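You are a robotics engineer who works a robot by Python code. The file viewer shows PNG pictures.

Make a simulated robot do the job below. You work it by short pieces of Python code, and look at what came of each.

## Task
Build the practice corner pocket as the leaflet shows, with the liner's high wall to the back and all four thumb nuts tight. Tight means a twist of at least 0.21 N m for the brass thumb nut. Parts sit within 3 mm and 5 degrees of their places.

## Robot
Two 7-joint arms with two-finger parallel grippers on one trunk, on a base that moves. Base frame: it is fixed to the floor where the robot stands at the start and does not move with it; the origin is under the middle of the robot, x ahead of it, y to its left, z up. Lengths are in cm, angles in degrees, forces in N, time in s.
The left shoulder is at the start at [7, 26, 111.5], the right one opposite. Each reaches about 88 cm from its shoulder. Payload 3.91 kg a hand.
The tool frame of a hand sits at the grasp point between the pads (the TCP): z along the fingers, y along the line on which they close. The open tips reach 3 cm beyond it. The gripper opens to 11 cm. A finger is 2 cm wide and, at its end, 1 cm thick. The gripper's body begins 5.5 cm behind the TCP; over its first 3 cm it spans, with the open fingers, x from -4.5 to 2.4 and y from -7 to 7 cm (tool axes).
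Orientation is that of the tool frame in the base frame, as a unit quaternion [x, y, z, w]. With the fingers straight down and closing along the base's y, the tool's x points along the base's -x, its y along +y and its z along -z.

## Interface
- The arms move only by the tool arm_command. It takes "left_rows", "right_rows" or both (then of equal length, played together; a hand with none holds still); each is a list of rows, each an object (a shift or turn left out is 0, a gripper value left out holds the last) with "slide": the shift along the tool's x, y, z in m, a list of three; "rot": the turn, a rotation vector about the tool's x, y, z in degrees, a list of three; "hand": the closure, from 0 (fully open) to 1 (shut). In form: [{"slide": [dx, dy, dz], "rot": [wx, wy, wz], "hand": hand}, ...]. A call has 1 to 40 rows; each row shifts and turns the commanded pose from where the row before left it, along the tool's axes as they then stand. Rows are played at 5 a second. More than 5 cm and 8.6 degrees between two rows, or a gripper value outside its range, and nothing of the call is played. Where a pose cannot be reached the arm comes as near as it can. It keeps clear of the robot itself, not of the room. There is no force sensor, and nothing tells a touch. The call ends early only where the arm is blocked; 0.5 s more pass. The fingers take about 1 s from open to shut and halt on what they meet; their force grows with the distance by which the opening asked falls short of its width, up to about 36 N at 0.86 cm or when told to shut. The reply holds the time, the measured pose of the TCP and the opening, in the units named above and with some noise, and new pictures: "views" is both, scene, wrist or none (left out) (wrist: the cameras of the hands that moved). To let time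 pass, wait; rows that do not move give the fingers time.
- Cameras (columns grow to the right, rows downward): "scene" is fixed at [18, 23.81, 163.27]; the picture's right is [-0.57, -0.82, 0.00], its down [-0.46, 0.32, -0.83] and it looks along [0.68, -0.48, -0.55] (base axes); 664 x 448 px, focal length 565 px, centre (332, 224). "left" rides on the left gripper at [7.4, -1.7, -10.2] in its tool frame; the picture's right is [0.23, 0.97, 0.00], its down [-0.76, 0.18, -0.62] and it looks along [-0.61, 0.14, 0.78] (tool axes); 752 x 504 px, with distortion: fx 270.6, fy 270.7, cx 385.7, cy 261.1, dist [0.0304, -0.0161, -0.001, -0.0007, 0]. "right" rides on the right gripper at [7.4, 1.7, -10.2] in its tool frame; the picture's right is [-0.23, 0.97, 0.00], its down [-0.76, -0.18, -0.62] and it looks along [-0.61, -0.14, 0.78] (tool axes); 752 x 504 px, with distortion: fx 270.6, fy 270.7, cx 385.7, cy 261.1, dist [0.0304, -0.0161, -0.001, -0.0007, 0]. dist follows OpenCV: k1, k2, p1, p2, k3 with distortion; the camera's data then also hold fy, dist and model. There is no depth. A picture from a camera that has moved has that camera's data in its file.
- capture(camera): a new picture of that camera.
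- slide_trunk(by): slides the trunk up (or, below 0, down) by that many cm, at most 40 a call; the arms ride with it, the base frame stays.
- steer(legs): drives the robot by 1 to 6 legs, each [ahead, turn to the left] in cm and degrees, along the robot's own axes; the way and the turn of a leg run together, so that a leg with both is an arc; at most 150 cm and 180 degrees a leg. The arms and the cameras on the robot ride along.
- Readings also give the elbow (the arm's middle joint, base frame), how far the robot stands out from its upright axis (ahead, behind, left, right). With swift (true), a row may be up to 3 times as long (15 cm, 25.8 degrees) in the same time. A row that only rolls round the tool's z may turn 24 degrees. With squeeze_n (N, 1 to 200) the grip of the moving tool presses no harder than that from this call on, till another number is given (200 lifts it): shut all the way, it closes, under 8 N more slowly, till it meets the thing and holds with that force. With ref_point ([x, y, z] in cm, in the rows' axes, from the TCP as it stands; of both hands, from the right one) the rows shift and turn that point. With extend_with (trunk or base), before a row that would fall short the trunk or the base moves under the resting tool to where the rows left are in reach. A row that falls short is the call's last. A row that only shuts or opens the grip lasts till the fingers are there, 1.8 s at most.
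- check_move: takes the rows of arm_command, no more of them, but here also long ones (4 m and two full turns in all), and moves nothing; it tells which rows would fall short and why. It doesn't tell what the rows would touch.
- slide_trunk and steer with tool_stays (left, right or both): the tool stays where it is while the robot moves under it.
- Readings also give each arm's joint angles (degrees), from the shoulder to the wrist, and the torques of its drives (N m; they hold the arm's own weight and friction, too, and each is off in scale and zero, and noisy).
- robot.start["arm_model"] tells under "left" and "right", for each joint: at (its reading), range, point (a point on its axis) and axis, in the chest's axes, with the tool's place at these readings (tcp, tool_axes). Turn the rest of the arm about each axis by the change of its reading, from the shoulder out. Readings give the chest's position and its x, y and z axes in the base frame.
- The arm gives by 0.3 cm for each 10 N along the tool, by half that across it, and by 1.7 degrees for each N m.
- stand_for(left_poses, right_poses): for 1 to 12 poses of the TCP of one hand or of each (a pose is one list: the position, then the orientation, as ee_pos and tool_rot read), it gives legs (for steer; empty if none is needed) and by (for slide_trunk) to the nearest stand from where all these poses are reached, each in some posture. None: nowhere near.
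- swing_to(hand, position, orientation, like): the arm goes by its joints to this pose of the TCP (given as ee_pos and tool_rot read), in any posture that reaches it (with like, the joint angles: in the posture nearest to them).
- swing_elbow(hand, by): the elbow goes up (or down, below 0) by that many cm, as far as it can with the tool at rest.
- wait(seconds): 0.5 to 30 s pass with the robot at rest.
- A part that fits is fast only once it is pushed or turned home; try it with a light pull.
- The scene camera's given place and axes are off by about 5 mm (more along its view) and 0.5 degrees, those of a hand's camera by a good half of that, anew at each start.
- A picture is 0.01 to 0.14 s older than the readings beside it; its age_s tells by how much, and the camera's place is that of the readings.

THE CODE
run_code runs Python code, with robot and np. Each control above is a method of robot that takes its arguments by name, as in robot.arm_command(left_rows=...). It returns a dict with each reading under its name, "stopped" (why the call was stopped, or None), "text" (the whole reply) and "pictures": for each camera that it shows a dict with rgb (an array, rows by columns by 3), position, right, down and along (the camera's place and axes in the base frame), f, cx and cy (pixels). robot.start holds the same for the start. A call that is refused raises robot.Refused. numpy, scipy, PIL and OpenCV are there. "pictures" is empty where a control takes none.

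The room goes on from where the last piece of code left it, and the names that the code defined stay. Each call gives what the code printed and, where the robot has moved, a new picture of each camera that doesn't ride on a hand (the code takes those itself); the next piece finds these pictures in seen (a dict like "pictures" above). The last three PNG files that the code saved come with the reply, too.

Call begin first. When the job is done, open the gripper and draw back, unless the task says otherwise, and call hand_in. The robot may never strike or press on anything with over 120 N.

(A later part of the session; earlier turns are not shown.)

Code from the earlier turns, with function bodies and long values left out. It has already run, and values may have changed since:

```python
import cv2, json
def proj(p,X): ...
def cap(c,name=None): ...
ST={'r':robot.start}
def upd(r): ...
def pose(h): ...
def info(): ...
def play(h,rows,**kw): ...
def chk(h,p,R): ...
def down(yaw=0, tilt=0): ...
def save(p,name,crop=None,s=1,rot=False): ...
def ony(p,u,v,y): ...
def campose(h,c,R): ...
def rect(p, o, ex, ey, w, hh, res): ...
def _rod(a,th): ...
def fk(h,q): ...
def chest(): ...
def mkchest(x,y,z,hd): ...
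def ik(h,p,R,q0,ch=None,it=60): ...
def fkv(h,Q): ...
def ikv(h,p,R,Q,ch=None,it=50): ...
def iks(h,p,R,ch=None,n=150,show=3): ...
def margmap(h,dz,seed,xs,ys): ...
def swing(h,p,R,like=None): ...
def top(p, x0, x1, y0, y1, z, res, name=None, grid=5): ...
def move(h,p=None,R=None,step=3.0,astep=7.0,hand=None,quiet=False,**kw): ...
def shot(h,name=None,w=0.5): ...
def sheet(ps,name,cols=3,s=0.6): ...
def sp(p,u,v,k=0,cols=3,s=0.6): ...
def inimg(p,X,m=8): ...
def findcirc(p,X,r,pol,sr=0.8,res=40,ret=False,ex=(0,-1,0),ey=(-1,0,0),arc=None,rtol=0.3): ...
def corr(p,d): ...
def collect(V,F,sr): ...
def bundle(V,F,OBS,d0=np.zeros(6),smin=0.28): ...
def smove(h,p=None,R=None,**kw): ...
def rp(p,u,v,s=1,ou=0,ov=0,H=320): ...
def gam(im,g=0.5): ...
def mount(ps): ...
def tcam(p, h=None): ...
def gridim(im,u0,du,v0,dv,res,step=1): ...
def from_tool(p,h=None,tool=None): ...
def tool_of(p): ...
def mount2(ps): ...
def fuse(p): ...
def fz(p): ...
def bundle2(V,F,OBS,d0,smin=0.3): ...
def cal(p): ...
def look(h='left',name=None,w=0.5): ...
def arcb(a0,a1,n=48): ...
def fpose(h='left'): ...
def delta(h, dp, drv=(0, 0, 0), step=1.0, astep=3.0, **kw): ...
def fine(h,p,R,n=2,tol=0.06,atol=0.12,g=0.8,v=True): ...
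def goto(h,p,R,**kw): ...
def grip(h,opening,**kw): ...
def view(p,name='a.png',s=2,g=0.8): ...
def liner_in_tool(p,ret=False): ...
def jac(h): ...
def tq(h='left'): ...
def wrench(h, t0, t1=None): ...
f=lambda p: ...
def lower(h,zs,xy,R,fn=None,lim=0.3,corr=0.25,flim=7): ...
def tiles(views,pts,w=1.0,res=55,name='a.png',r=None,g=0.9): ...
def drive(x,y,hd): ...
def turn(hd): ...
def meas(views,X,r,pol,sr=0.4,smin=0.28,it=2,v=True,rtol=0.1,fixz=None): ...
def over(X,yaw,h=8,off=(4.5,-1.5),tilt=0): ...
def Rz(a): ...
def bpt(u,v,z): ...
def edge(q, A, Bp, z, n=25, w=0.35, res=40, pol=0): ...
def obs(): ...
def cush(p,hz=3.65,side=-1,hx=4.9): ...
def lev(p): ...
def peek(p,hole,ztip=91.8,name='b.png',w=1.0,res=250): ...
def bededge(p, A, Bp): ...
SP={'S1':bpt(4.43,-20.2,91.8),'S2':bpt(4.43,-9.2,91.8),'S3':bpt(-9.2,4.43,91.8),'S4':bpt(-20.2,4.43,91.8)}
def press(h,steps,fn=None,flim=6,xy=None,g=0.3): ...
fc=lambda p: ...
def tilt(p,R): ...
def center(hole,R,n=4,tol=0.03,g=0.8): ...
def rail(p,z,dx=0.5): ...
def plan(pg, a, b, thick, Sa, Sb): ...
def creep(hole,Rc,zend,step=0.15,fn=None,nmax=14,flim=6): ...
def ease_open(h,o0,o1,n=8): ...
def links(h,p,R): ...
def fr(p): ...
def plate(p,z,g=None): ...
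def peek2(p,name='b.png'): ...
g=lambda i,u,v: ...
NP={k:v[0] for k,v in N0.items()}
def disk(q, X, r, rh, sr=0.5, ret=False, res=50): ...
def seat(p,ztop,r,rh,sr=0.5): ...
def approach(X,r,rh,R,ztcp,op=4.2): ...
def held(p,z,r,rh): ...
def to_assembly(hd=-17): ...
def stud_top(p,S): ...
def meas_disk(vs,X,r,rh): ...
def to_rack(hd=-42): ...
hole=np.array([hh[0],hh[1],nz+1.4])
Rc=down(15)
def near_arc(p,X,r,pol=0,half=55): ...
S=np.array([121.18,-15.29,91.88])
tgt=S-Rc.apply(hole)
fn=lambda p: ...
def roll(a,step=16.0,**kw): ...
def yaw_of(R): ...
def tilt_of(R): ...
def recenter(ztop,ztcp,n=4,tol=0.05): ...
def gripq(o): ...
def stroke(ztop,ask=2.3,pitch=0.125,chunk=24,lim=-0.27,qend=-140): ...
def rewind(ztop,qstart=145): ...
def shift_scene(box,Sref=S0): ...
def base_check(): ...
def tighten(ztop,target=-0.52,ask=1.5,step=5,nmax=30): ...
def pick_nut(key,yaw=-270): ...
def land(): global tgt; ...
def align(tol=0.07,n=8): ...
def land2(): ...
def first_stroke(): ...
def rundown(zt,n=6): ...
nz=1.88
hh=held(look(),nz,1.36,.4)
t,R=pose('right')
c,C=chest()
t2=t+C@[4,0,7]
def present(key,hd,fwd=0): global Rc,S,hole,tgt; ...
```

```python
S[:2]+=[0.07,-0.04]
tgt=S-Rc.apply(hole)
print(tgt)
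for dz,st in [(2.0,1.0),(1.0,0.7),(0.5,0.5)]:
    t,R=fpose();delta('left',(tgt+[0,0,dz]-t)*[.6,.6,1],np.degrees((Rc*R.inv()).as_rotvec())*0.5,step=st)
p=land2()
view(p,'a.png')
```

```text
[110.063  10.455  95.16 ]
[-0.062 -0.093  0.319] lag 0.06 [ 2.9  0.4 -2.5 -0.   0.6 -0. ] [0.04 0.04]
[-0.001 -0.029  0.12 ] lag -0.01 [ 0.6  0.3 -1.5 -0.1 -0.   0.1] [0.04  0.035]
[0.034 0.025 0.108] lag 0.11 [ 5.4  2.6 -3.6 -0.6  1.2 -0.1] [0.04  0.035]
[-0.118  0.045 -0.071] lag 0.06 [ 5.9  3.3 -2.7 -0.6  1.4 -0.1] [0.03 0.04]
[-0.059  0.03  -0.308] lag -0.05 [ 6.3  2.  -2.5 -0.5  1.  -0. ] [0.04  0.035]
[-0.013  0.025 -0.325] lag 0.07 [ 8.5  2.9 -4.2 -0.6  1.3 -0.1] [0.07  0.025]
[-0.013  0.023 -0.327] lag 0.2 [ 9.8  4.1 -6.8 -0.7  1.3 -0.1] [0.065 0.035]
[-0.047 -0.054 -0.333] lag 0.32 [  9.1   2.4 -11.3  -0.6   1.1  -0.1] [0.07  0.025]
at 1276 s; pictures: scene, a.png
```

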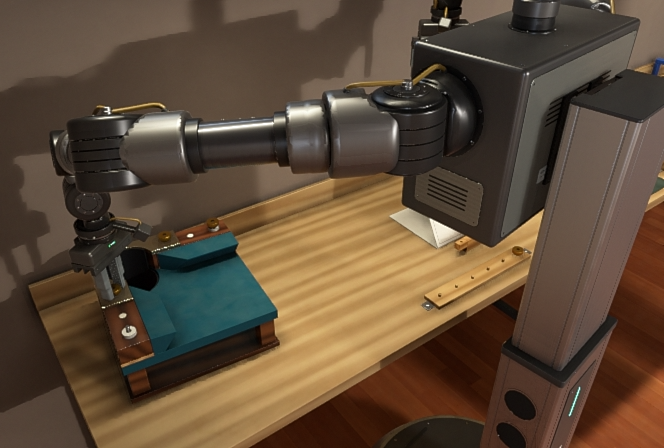

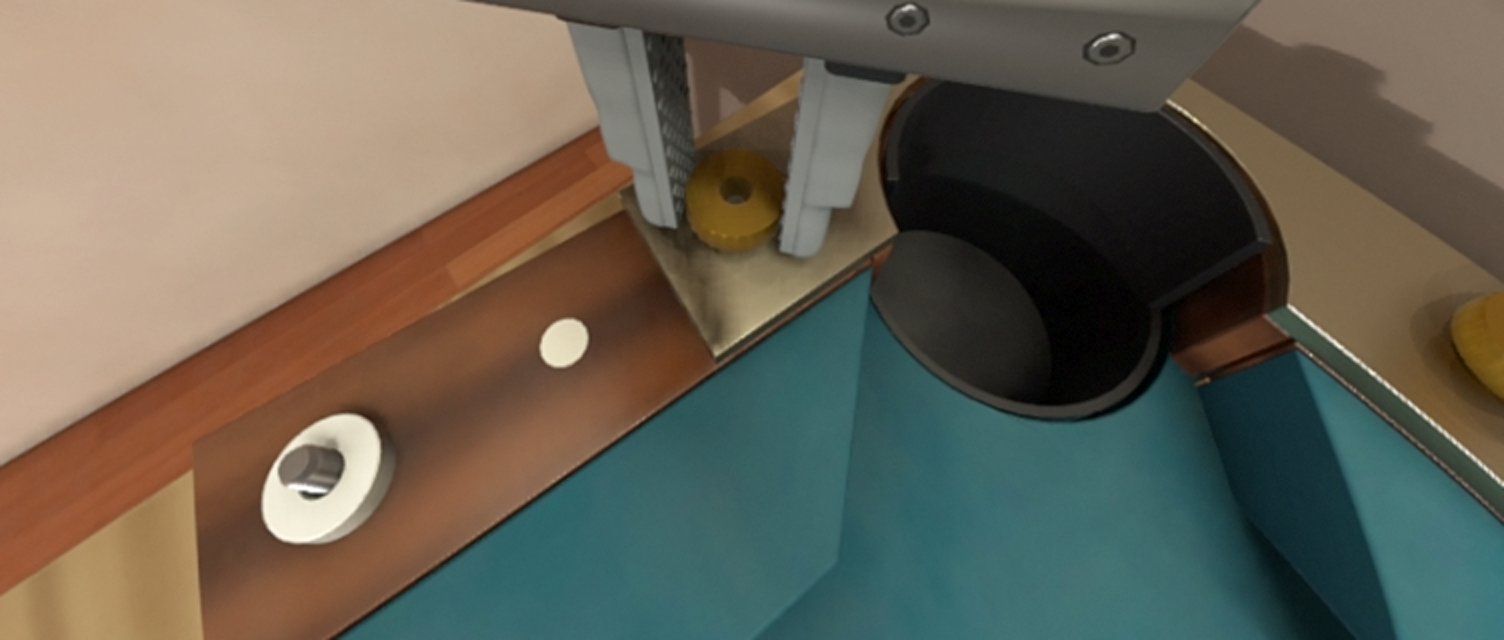

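```python
ok=first_stroke();print(ok)
p=look();view(p,'a.png')
```

```text
[110.01   10.451  94.829] [0.28 0.28] q7 92.3 T7 -0.1 [0.065 0.02 ] 2.71
[109.996  10.458  94.806] [0.38 0.3 ] q7 46.5 T7 -0.16 [0.06 0.01] 2.67
[109.995  10.463  94.756] [0.28 0.15] q7 -1.3 T7 -0.16 [0.06  0.015] 2.67
[110.     10.491  94.789] [0.26 0.17] q7 -49.6 T7 -0.12 [0.08 0.01] 2.67
[109.93   10.431  94.762] [0.1 0.1] q7 -98.4 T7 -0.15 [ 0.055 -0.01 ] 2.67
[109.996  10.519  94.714] [0.06 0.38] q7 -146.1 T7 -0.13 [0.04  0.075] 2.66
pull [109.996  10.52   94.716] [-3.4 -1.5  4.7 -0.  -0.6  0.1] [0.04 0.07]
pull [109.989  10.52   94.715] [-4.8 -1.8  8.5  0.  -0.2  0.1] [0.035 0.075]
pull [109.99   10.52   94.713] [-4.6 -0.5 11.8  0.  -0.2  0.1] [0.03 0.08]
True
at 1286 s; pictures: scene, a.png
```

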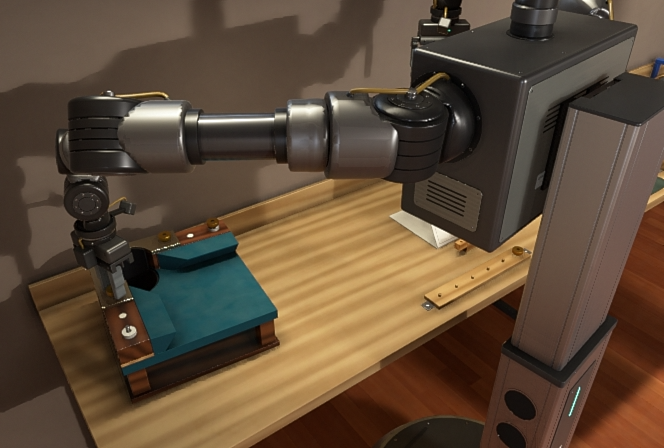

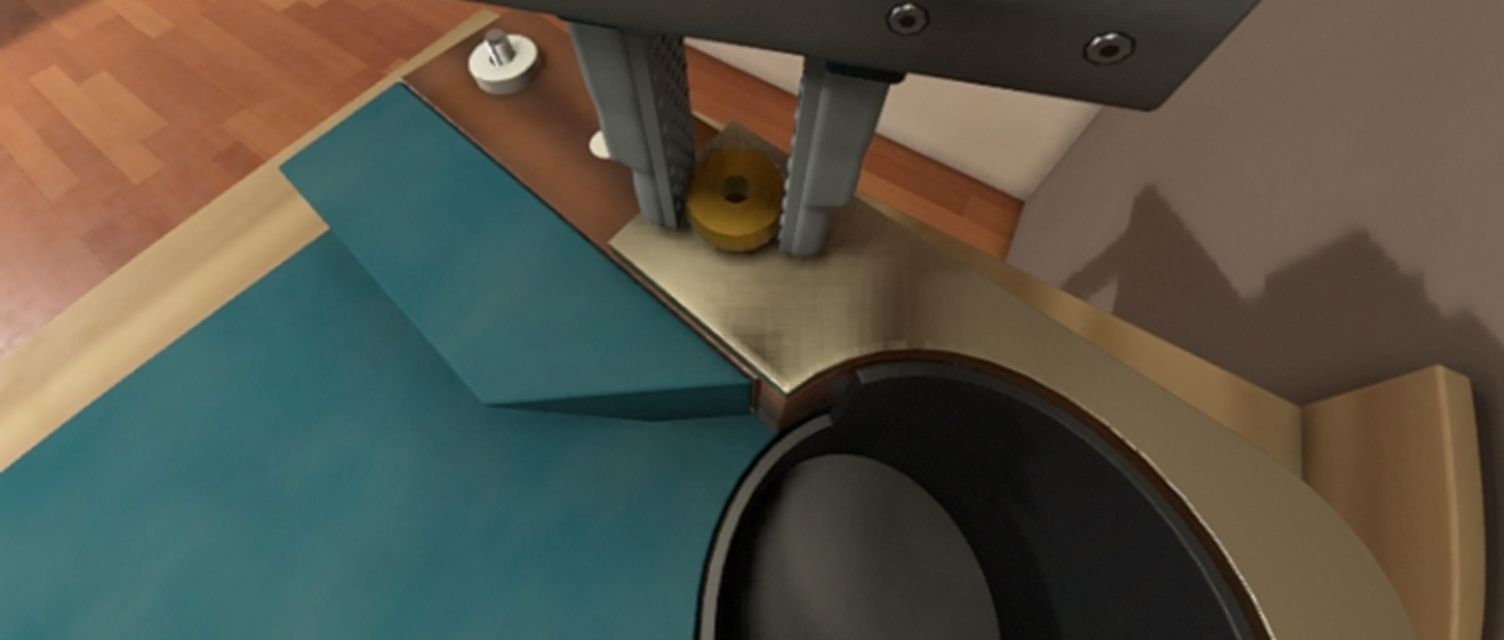

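```python
hit,zt=rundown(92.8);print(hit,zt,ST['r']['left_joint angles'])
p=look();view(p,'a.png')
```

```text
nut top [109.996  10.481  92.793] [0.04 0.02 0.02 0.04] [85.7, 55.2, -103.4, 71.7, -73.2, 2.9, 138.7]
d [0.01 0.04] open 2.66 2.63 turned 288 T7 [-0.13 -0.16 -0.12 -0.12 -0.06 -0.14 -0.12 -0.11 -0.15 -0.15 -0.04 -0.15] z 94.55 [109.94  10.45  94.59]
  nut top [109.995  10.486  92.696] [0.05 0.04 0.07 0.07] [85.3, 55.3, -103.1, 71.7, -73.2, 2.8, 137.4]
d [-0.03 -0.02] open 2.64 2.56 turned 288 T7 [-0.13 -0.14 -0.13 -0.1  -0.07 -0.15 -0.16 -0.08 -0.16 -0.16 -0.13 -0.15] z 94.53 [110.01  10.41  94.39]
  nut top [110.02   10.479  92.594] [0.05 0.08 0.05 0.04] [80.8, 55.0, -97.1, 69.8, -74.6, 0.1, 136.5]
d [-0.01 -0.02] open 2.72 2.72 turned 288 T7 [-0.12 -0.13 -0.11 -0.13 -0.11 -0.12 -0.12 -0.11 -0.14 -0.16 -0.13 -0.11] z 94.41 [109.97  10.34  94.42]
  nut top [109.975  10.472  92.476] [0.02 0.05 0.02 0.08] [74.0, 54.7, -87.6, 67.5, -76.6, -4.4, 132.7]
d [0.08 0.04] open 2.63 2.56 turned 288 T7 [-0.17 -0.09 -0.11 -0.1  -0.12 -0.13 -0.14 -0.14 -0.12 -0.14 -0.21 -0.26] z 94.36 [109.95  10.46  94.35]
  nut top [109.904  10.449  92.424] [0.11 0.02 0.08 0.08] [74.4, 54.2, -88.7, 66.3, -76.0, -3.8, 133.3]
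d [-0.08  0.04] open 2.71 2.57 turned 48 T7 [-0.26 -0.35] z 94.32 [109.87  10.44  94.25]
True 92.42382195606969 [79.1, 54.4, -97.6, 68.8, -72.6, -0.2, 88.8]
at 1378 s; pictures: scene, a.png
```

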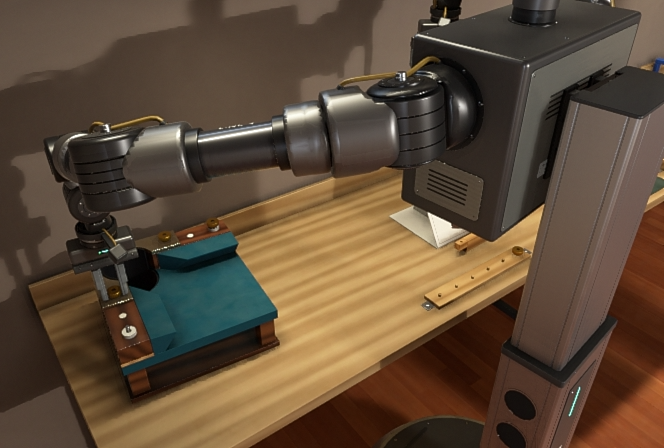

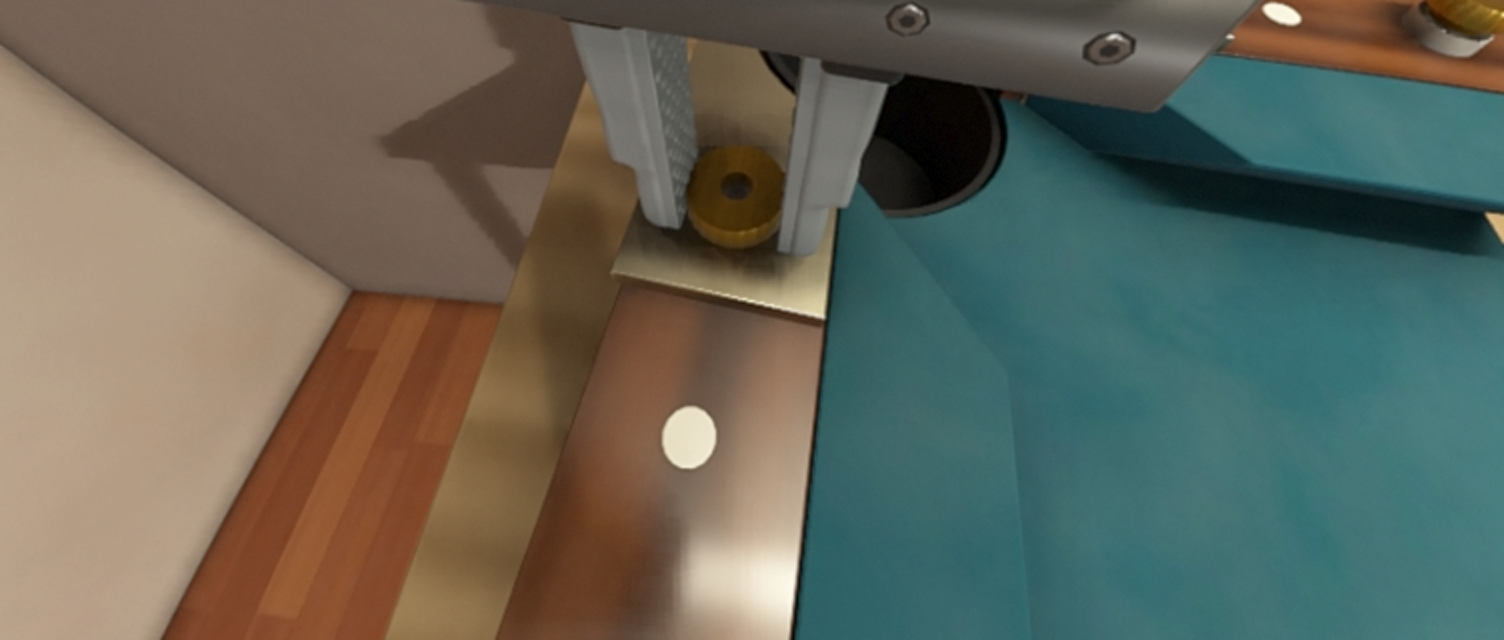

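```python
gripq(4.2);p0,p1=tighten(92.38,target=-0.50,nmax=26)
view(p1,'a.png')
```

```text
d [-0.01  0.01] open 2.51 2.51 turned 45 T7 [-0.13 -0.35 -0.34 -0.42 -0.42 -0.37 -0.43 -0.47 -0.44 -0.53] hold [np.float64(-0.34), np.float64(-0.27), np.float64(-0.23)] q7 45.4
at 1389 s; pictures: scene, a.png
```

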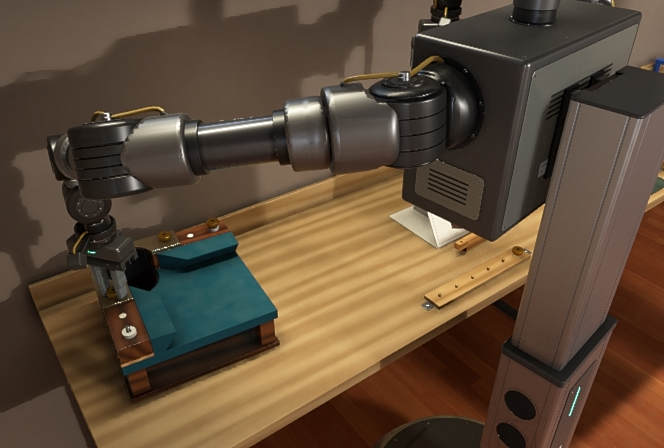

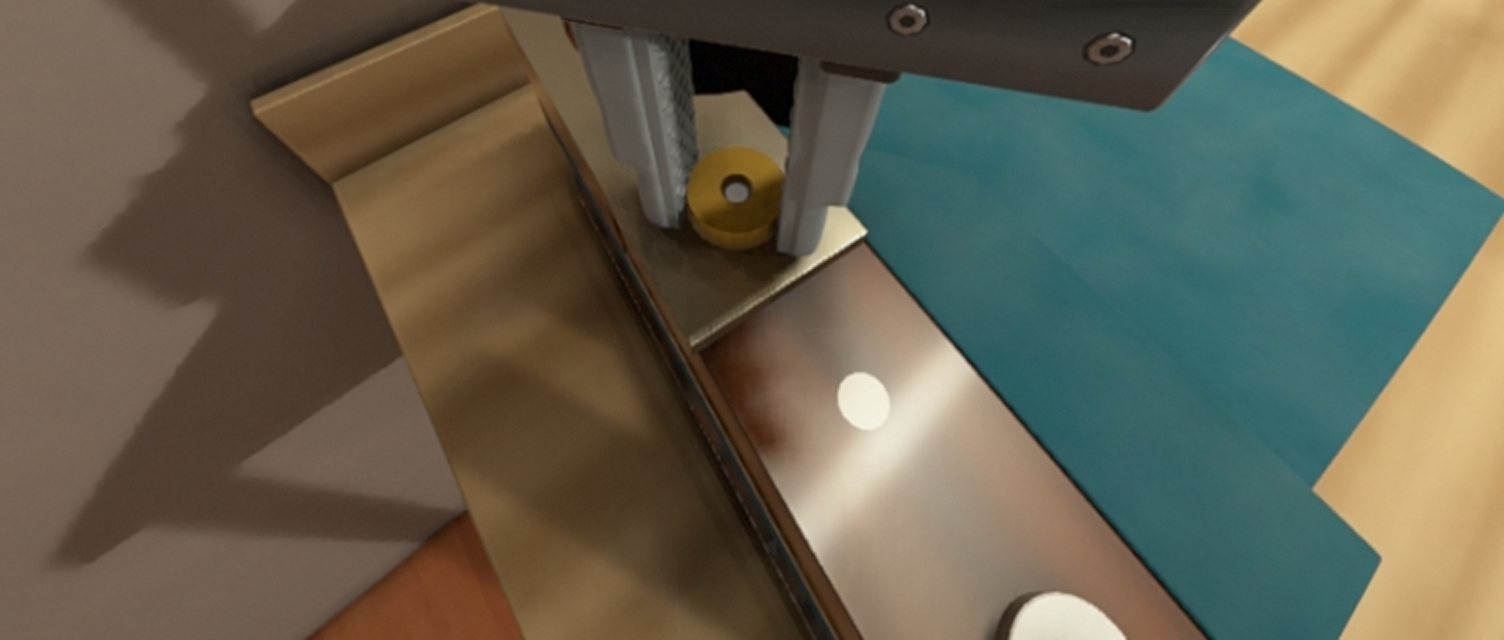

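```python
log=[]
for i in range(2):
    roll(5,5);log.append(tq()[6])
print(log,ST['r']['left_joint angles'])
gripq(4.2);delta('left',[0,0,7],step=1.5)
p=look();view(p,'a.png');info()
```

```text
[np.float64(-0.52), np.float64(-0.56)] [83.8, 54.0, -107.4, 69.9, -67.7, 4.3, 36.6]
left [110.    10.59 101.09] [0.513, 0.858, -0.001, 0.001] open 4.24 q [96.9, 55.7, -114.2, 76.0, -72.9, 8.3, 39.6] elb [87.23, 9.85, 134.24]
right [111.77 -72.82 119.64] [0.284, 0.959, 0.002, 0.001] open 11.01 q [133.2, 44.6, -120.5, 130.9, -71.6, 23.1, -145.4] elb [103.4, -95.34, 151.19]
t 1393.0 base [66.26, -50.08, 9.2] chest [66.27, -50.01, 132.55] out [59.3, 28.4, 63.1, 58.5] stopped None
at 1393 s; pictures: scene, a.png
```

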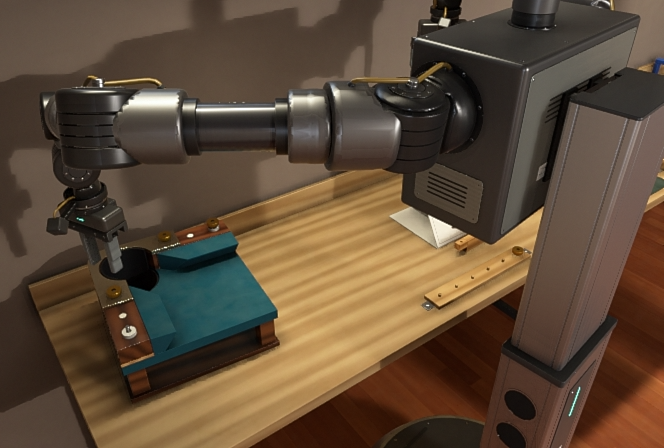

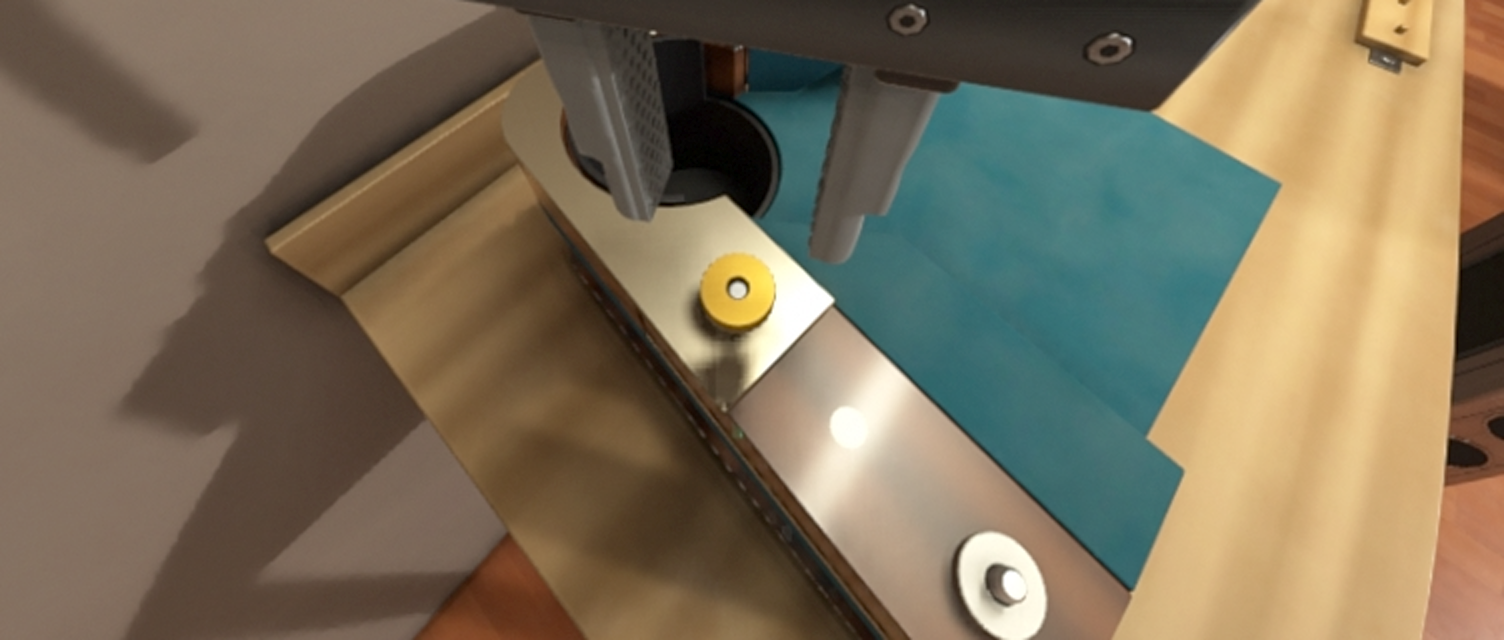

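```python
smove('left',[109,0,103],down(-90))
upd(robot.steer(legs=[[-10,0]]));info()
turn(-17)
to_rack();info()
p=look();view(p,'a.png')
```

```text
left [ 99.55  -1.77 102.84] [0.708, 0.706, 0.0, -0.003] open 4.24 q [103.4, 53.1, -117.6, 98.9, -72.3, 5.2, 35.1] elb [78.66, 7.64, 136.88]
right [102.09 -74.53 119.65] [0.284, 0.959, 0.003, 0.001] open 11.01 q [133.8, 44.5, -120.5, 130.7, -71.7, 23.8, -145.6] elb [93.08, -96.91, 151.06]
t 1396.3 base [56.57, -51.59, 9.2] chest [56.75, -51.63, 132.09] out [56.6, 28.4, 62.7, 58.4] stopped None
left [117.18 -26.46 102.99] [0.853, 0.522, 0.001, -0.001] open 4.24 q [103.3, 53.1, -117.5, 98.9, -72.4, 5.2, 35.1] elb [102.8, -9.28, 136.77]
right [ 86.68 -92.57 119.66] [0.499, 0.866, 0.003, 0.003] open 11.01 q [133.8, 44.5, -120.4, 130.7, -71.8, 23.8, -145.5] elb [68.89, -108.34, 150.87]
t 1398.5 base [56.3, -51.7, -17.2] chest [56.45, -51.75, 132.16] out [56.4, 28.4, 62.5, 58.5] stopped None
[103.6, 59.2, -116.8, 130.7, -73.9, -4.2, 16.7]
left [109.53 -49.41 108.63] [0.999, -0.036, -0.003, 0.001] open 4.24 q [104.4, 58.9, -118.3, 130.6, -72.9, -4.3, 16.7] elb [115.45, -28.13, 142.34]
right [  67.46 -101.29  125.78] [0.669, 0.743, 0.001, 0.003] open 11.01 q [133.6, 44.5, -120.2, 130.7, -71.8, 23.7, -145.5] elb [44.75, -108.84, 157.09]
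t 1406.7 base [56.4, -52.12, -41.8] chest [56.73, -51.71, 138.24] out [46.6, 28.4, 64.6, 58.2] stopped None
left [ 96.15 -58.23  96.03] [1.0, 0.002, 0.002, -0.002] open 4.24 q [81.2, 29.3, -120.1, 128.1, -66.6, -26.8, 47.2] elb [114.75, -47.12, 131.51]
right [  67.28 -101.41  125.76] [0.67, 0.743, 0.002, 0.002] open 11.01 q [133.5, 44.5, -120.3, 130.8, -71.8, 23.5, -145.5] elb [44.42, -108.78, 157.2]
t 1408.5 base [56.4, -52.12, -41.8] chest [56.41, -51.84, 138.47] out [48.2, 28.4, 49.8, 58.5] stopped None
at 1409 s; pictures: scene, a.png
```

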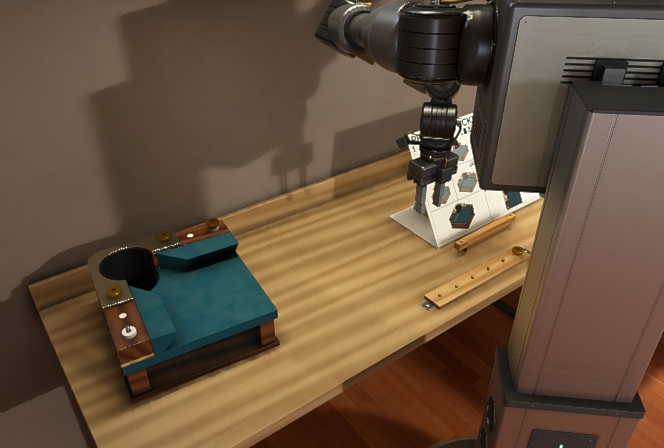

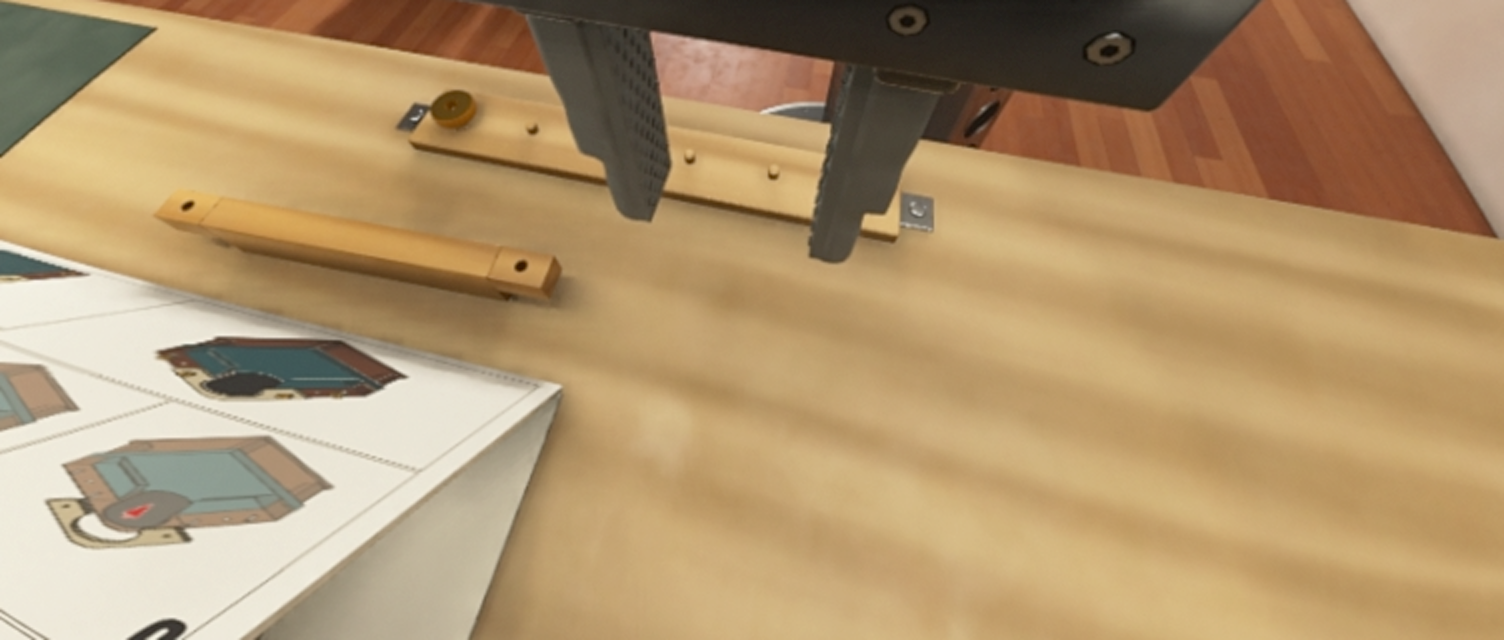

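```python
print(NP['N4'])
nz,hh=pick_nut('N4');print(nz,hh);info()
```

```text
[ 85.043 -80.431  78.6  ]
opening 4.24
at [ 85.051 -80.332  82.984] err [ 0.009  0.099 -0.116] ang [ 0.163 -0.362 -0.018]
above [-0.075 -0.01 ]
[ 85.202 -80.392  80.991] [0.04  0.095] [ 0.1  -0.34 -0.05]
[ 85.045 -80.386  80.595] [-0.045 -0.035] [ 0.12 -0.31  0.04]
[ 85.015 -80.368  80.394] [ 0.005 -0.11 ] [0.49 0.17 0.03]
[ 85.185 -80.386  80.39 ] [0.02 0.02] [0.05 0.38 0.01]
[ 85.187 -80.445  80.368] [-0.045  0.1  ] [-0.2  -0.02  0.04]
[ 85.173 -80.329  80.468] [-0.02   0.025] [-0.24 -0.11 -0.03]
final [-0.08 -0.05]
2.7
[ 85.133 -80.36   80.417] [-0.18  0.01  0.03] 1.8168872889192613 [0.045 0.02  1.817]
[0.055 0.02  1.817]
[0.08  0.01  1.817]
1.8168872889192613 [0.08  0.01  1.817]
left [ 85.03 -80.38  88.75] [0.707, -0.707, 0.001, 0.001] open 2.7 q [71.6, -7.0, -114.9, 82.4, -65.2, -15.3, -48.3] elb [100.24, -65.56, 125.35]
right [  67.29 -101.35  125.71] [0.671, 0.742, 0.002, 0.004] open 11.01 q [133.5, 44.5, -120.3, 130.8, -71.8, 23.6, -145.5] elb [44.32, -108.63, 157.16]
t 1427.4 base [56.4, -52.12, -41.8] chest [56.39, -51.83, 138.43] out [49.1, 28.4, 32.3, 58.5] stopped None
at 1427 s; pictures: scene, b.png, a.png
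```

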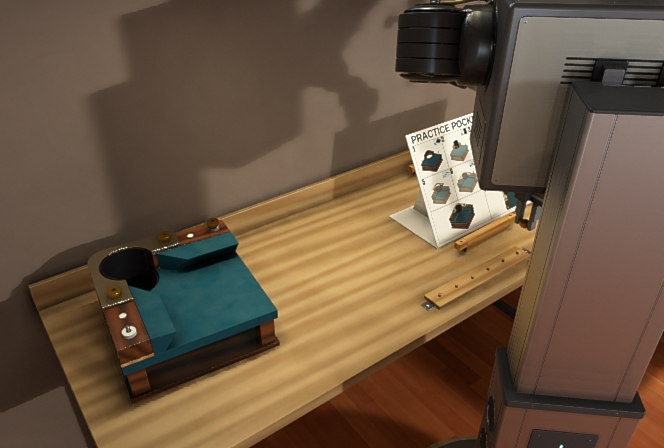

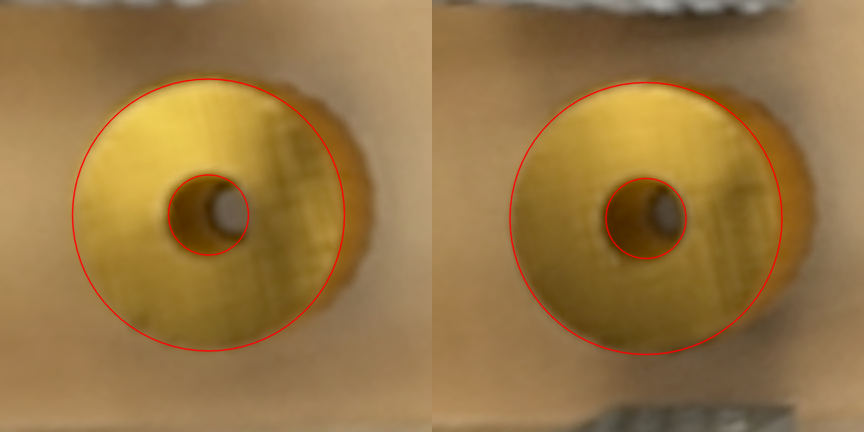

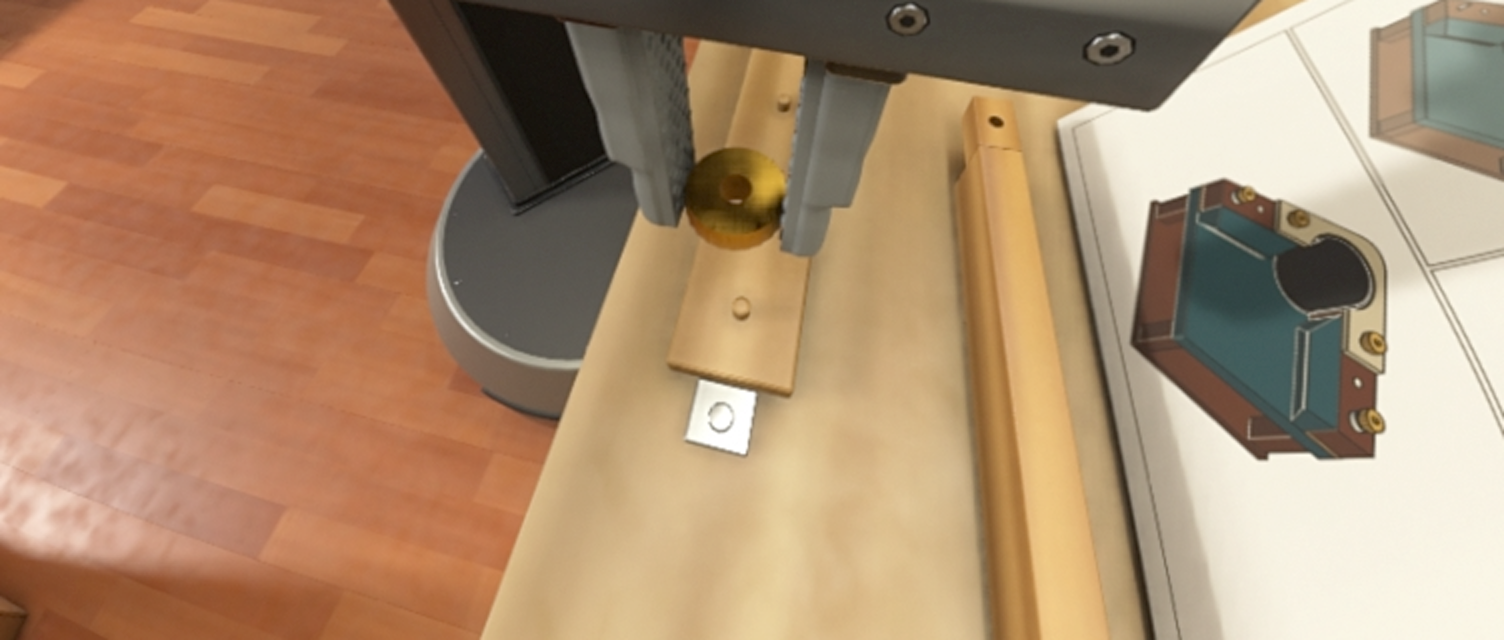

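```python
res=present('S4',12,10);info()
p=look();view(p,'a.png')
```

```text
left [ 81.33 -12.2  103.96] [0.93, 0.368, -0.001, -0.001] open 2.7 q [95.1, 55.7, -118.7, 140.7, -71.7, -16.6, 23.1] elb [74.93, 9.1, 138.36]
right [102.65 -72.79 125.78] [0.266, 0.964, 0.003, 0.003] open 11.01 q [134.4, 44.5, -119.9, 130.4, -72.3, 24.9, -145.8] elb [94.8, -95.45, 156.79]
t 1435.3 base [56.47, -51.67, 11.8] chest [56.45, -51.78, 137.63] out [46.6, 28.4, 63.2, 58.5] stopped None
left [ 91.32  -9.79 101.33] [0.929, 0.369, -0.004, -0.001] open 2.7 q [100.1, 56.4, -118.5, 143.3, -73.2, -12.2, 25.2] elb [84.35, 11.24, 135.25]
right [112.87 -70.52 120.02] [0.267, 0.964, 0.002, -0.001] open 11.01 q [133.7, 44.6, -120.1, 130.6, -72.0, 24.0, -145.6] elb [104.82, -93.43, 151.72]
t 1439.1 base [66.45, -49.73, 11.5] chest [66.66, -49.64, 132.62] out [47.0, 28.4, 63.5, 58.4] stopped None
[[ 0.048 -0.007  0.303]
 [-0.24   0.374  0.228]
 [-0.467 -0.078  0.26 ]
 [ 0.108 -0.024  0.318]] 34.0 [95.3, 69.6, -110.5, 96.3, -74.2, -0.1, 138.7]
left [98.98 11.48 99.49] [-0.292, 0.956, 0.001, 0.004] open 2.7 q [95.3, 69.6, -110.5, 96.3, -74.2, -0.1, 138.7] elb [76.3, 13.96, 132.58]
right [112.39 -70.79 120.22] [0.266, 0.964, 0.002, 0.002] open 11.01 q [134.3, 44.6, -119.8, 130.4, -72.4, 24.8, -145.8] elb [104.41, -93.36, 151.15]
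t 1452.9 base [66.42, -49.74, 11.5] chest [66.11, -49.76, 132.14] out [49.6, 28.4, 67.6, 58.4] stopped None
at 1453 s; pictures: scene, b.png, a.png
```

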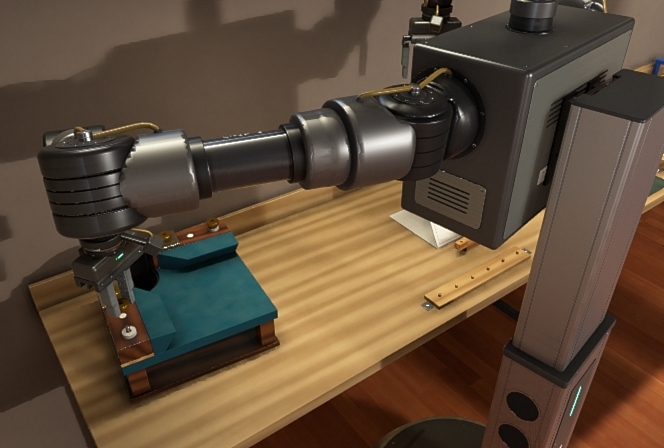

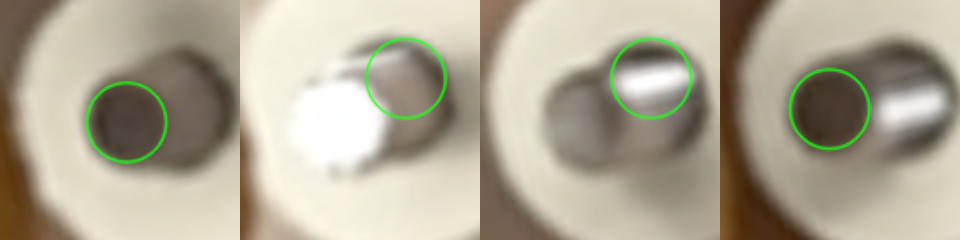

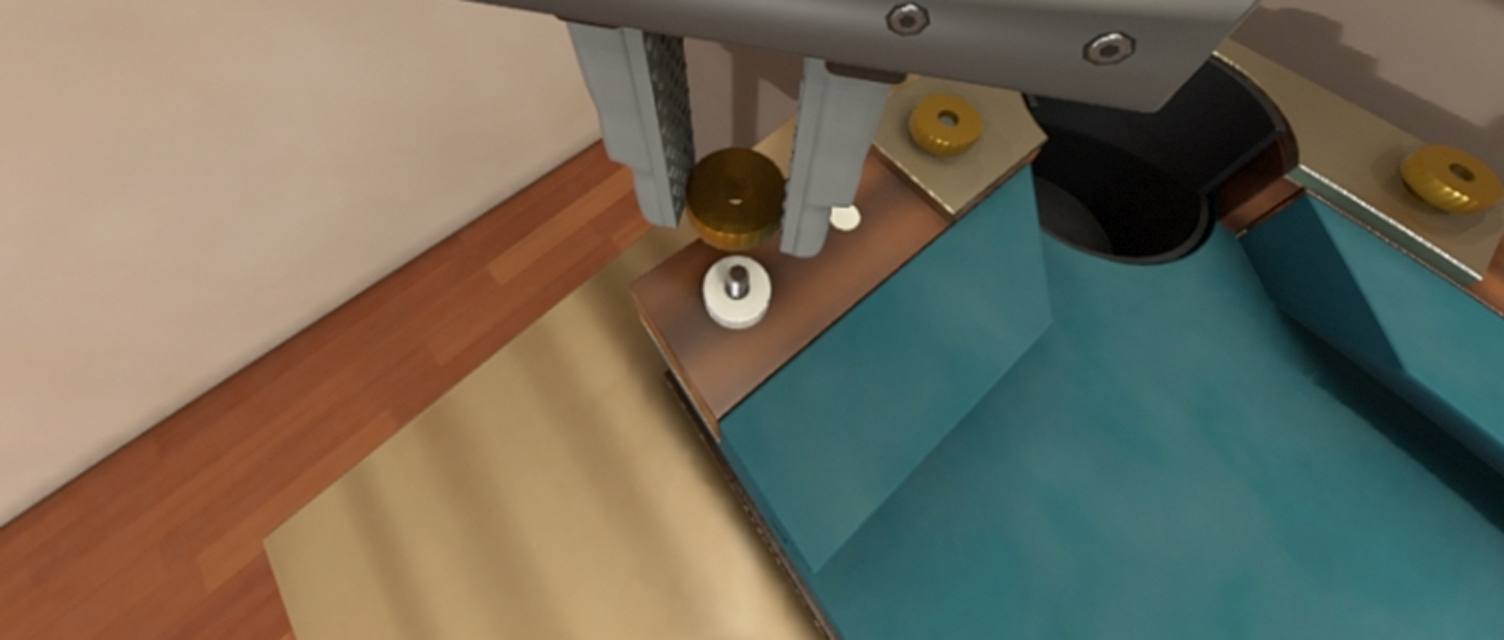

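```python
S[:2]+=[0.06,-0.015]
tgt=S-Rc.apply(hole)
print(tgt,hole)
for dz,st in [(2.0,1.0),(1.0,0.7),(0.5,0.5)]:
    t,R=fpose();delta('left',(tgt+[0,0,dz]-t)*[.6,.6,1],np.degrees((Rc*R.inv()).as_rotvec())*0.5,step=st)
p=land2()
view(p,'a.png')
```

```text
[99.156 11.557 95.097] [0.08  0.01  3.217]
[0.07  0.029 0.239] lag -0.02 [ 1.4  1.2 -0.6 -0.2  0.4 -0. ] [ 0.09  -0.005]
[0.068 0.025 0.24 ] lag 0.11 [ 1.  -0.4 -5.5 -0.1  0.1  0. ] [0.09 0.  ]
[ 0.069 -0.03   0.207] lag 0.2 [ 0.8 -2.9 -5.3 -0.   0.   0.1] [0.09 0.  ]
at 1458 s; pictures: scene, a.png
```

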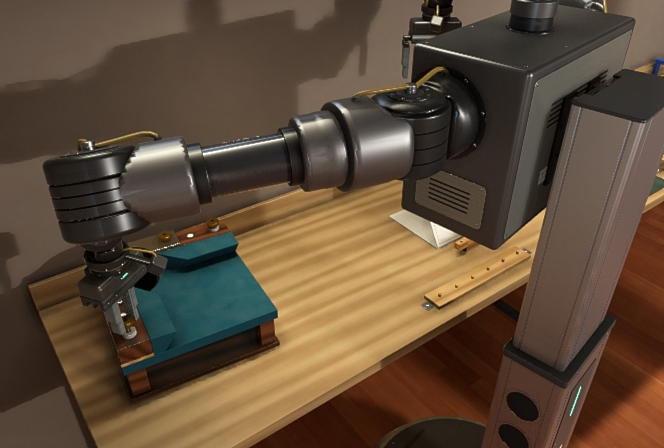

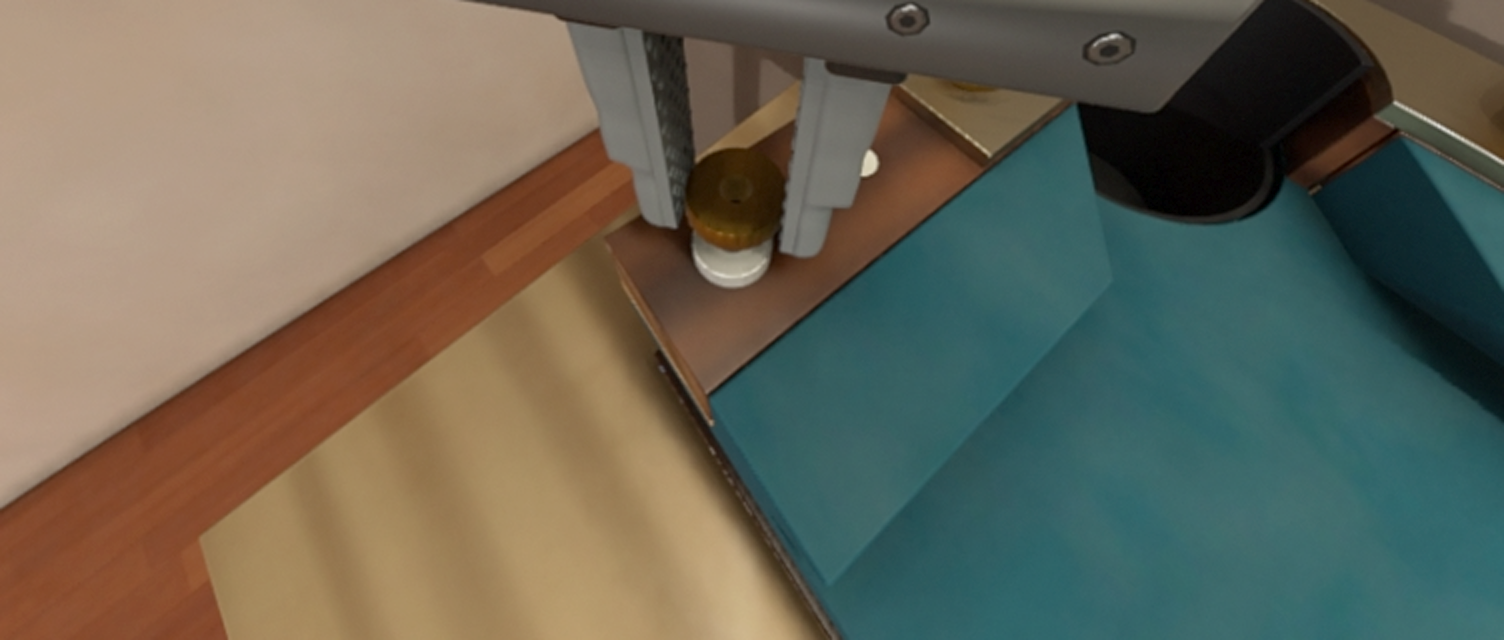

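```python
delta('left',[0,0,0.5]);tgt[:2]+=[-0.04,0.02]
t=align(tol=0.06,n=10);print(t-tgt,tilt_of(fpose()[1]))
p=land2()
view(p,'a.png')
```

```text
[-0.051  0.002  0.601] [0.019 0.028]
[0.035 0.014 0.441] lag -0.03 [ 0.9  0.9 -2.5 -0.1  0.  -0. ] [ 0.085 -0.01 ]
[0.135 0.062 0.329] lag -0.01 [ 1.2  0.6 -2.1 -0.2  0.1 -0. ] [0.09 0.  ]
[-0.053 -0.012  0.281] lag 0.07 [-3.4 -1.  -0.9  0.2 -1.   0.1] [ 0.09  -0.005]
[-0.067 -0.101  0.175] lag 0.09 [ 0.7  0.5 -2.7 -0.1 -0.  -0. ] [0.09 0.  ]
[-0.123 -0.157  0.009] lag 0.06 [-2.7  0.2 -1.4 -0.2 -0.7 -0. ] [0.08 0.  ]
[-0.106 -0.09  -0.229] lag -0.05 [ 0.1  0.8 -1.8 -0.2 -0.1  0. ] [0.07 0.  ]
[-0.113 -0.076 -0.219] lag 0.09 [-3.9  2.5 -2.  -0.3 -0.7 -0. ] [0.075 0.   ]
[ 0.032 -0.135 -0.434] lag 0.01 [-3.7  3.4 -4.1 -0.4 -0.7 -0. ] [0.085 0.   ]
[ 0.024 -0.136 -0.431] lag 0.14 [-4.9  3.3 -6.2 -0.1 -0.8 -0. ] [0.085 0.015]
[ 0.024 -0.135 -0.435] lag 0.26 [-2.5  3.  -9.5 -0.1 -0.1  0. ] [0.09  0.015]
at 1467 s; pictures: scene, a.png
```

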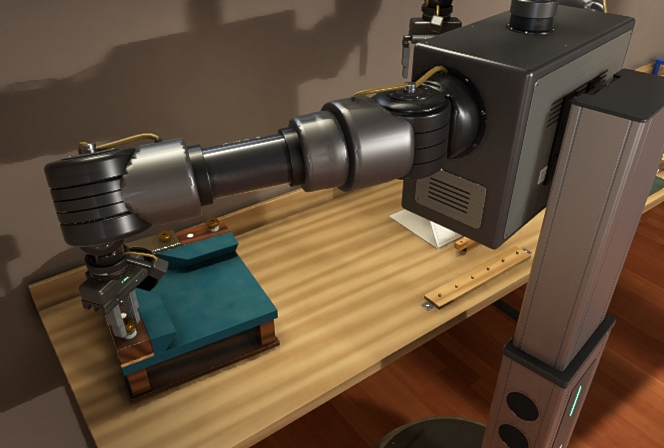

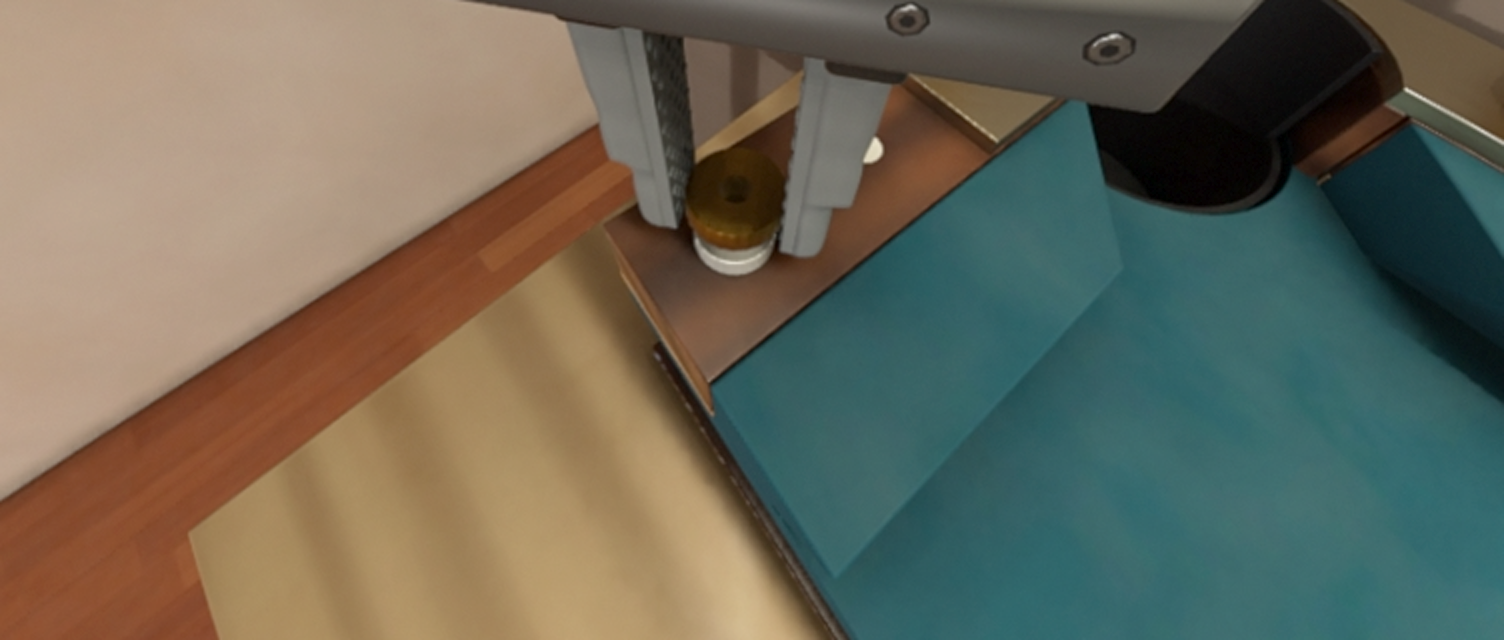

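```python
ok=first_stroke();print(ok)
p=look();view(p,'a.png')
```

```text
[99.118 11.462 94.652] [-0.19 -0.2 ] q7 89.3 T7 -0.12 [0.07 0.02] 2.67
[99.148 11.521 94.598] [-0.28 -0.18] q7 43.0 T7 -0.15 [0.04 0.02] 2.67
[99.049 11.582 94.575] [-0.07 -0.16] q7 -5.4 T7 -0.12 [0.035 0.025] 2.67
[99.089 11.562 94.642] [-0.18 -0.2 ] q7 -52.8 T7 -0.17 [0.04  0.035] 2.67
[99.025 11.545 94.529] [-0.06 -0.02] q7 -101.1 T7 -0.12 [0.08  0.055] 2.67
[99.018 11.566 94.562] [ 0.   -0.04] q7 -149.2 T7 -0.12 [0.055 0.04 ] 2.67
pull [99.014 11.567 94.56 ] [-2.1  1.   5.9  0.1 -0.3  0. ] [0.055 0.035]
pull [99.015 11.568 94.56 ] [-3.8  0.6  9.8  0.1 -0.5  0. ] [0.055 0.04 ]
pull [99.015 11.57  94.563] [-3.4  1.3 13.9  0.3 -0.3  0.1] [0.055 0.04 ]
True
at 1477 s; pictures: scene, a.png
```

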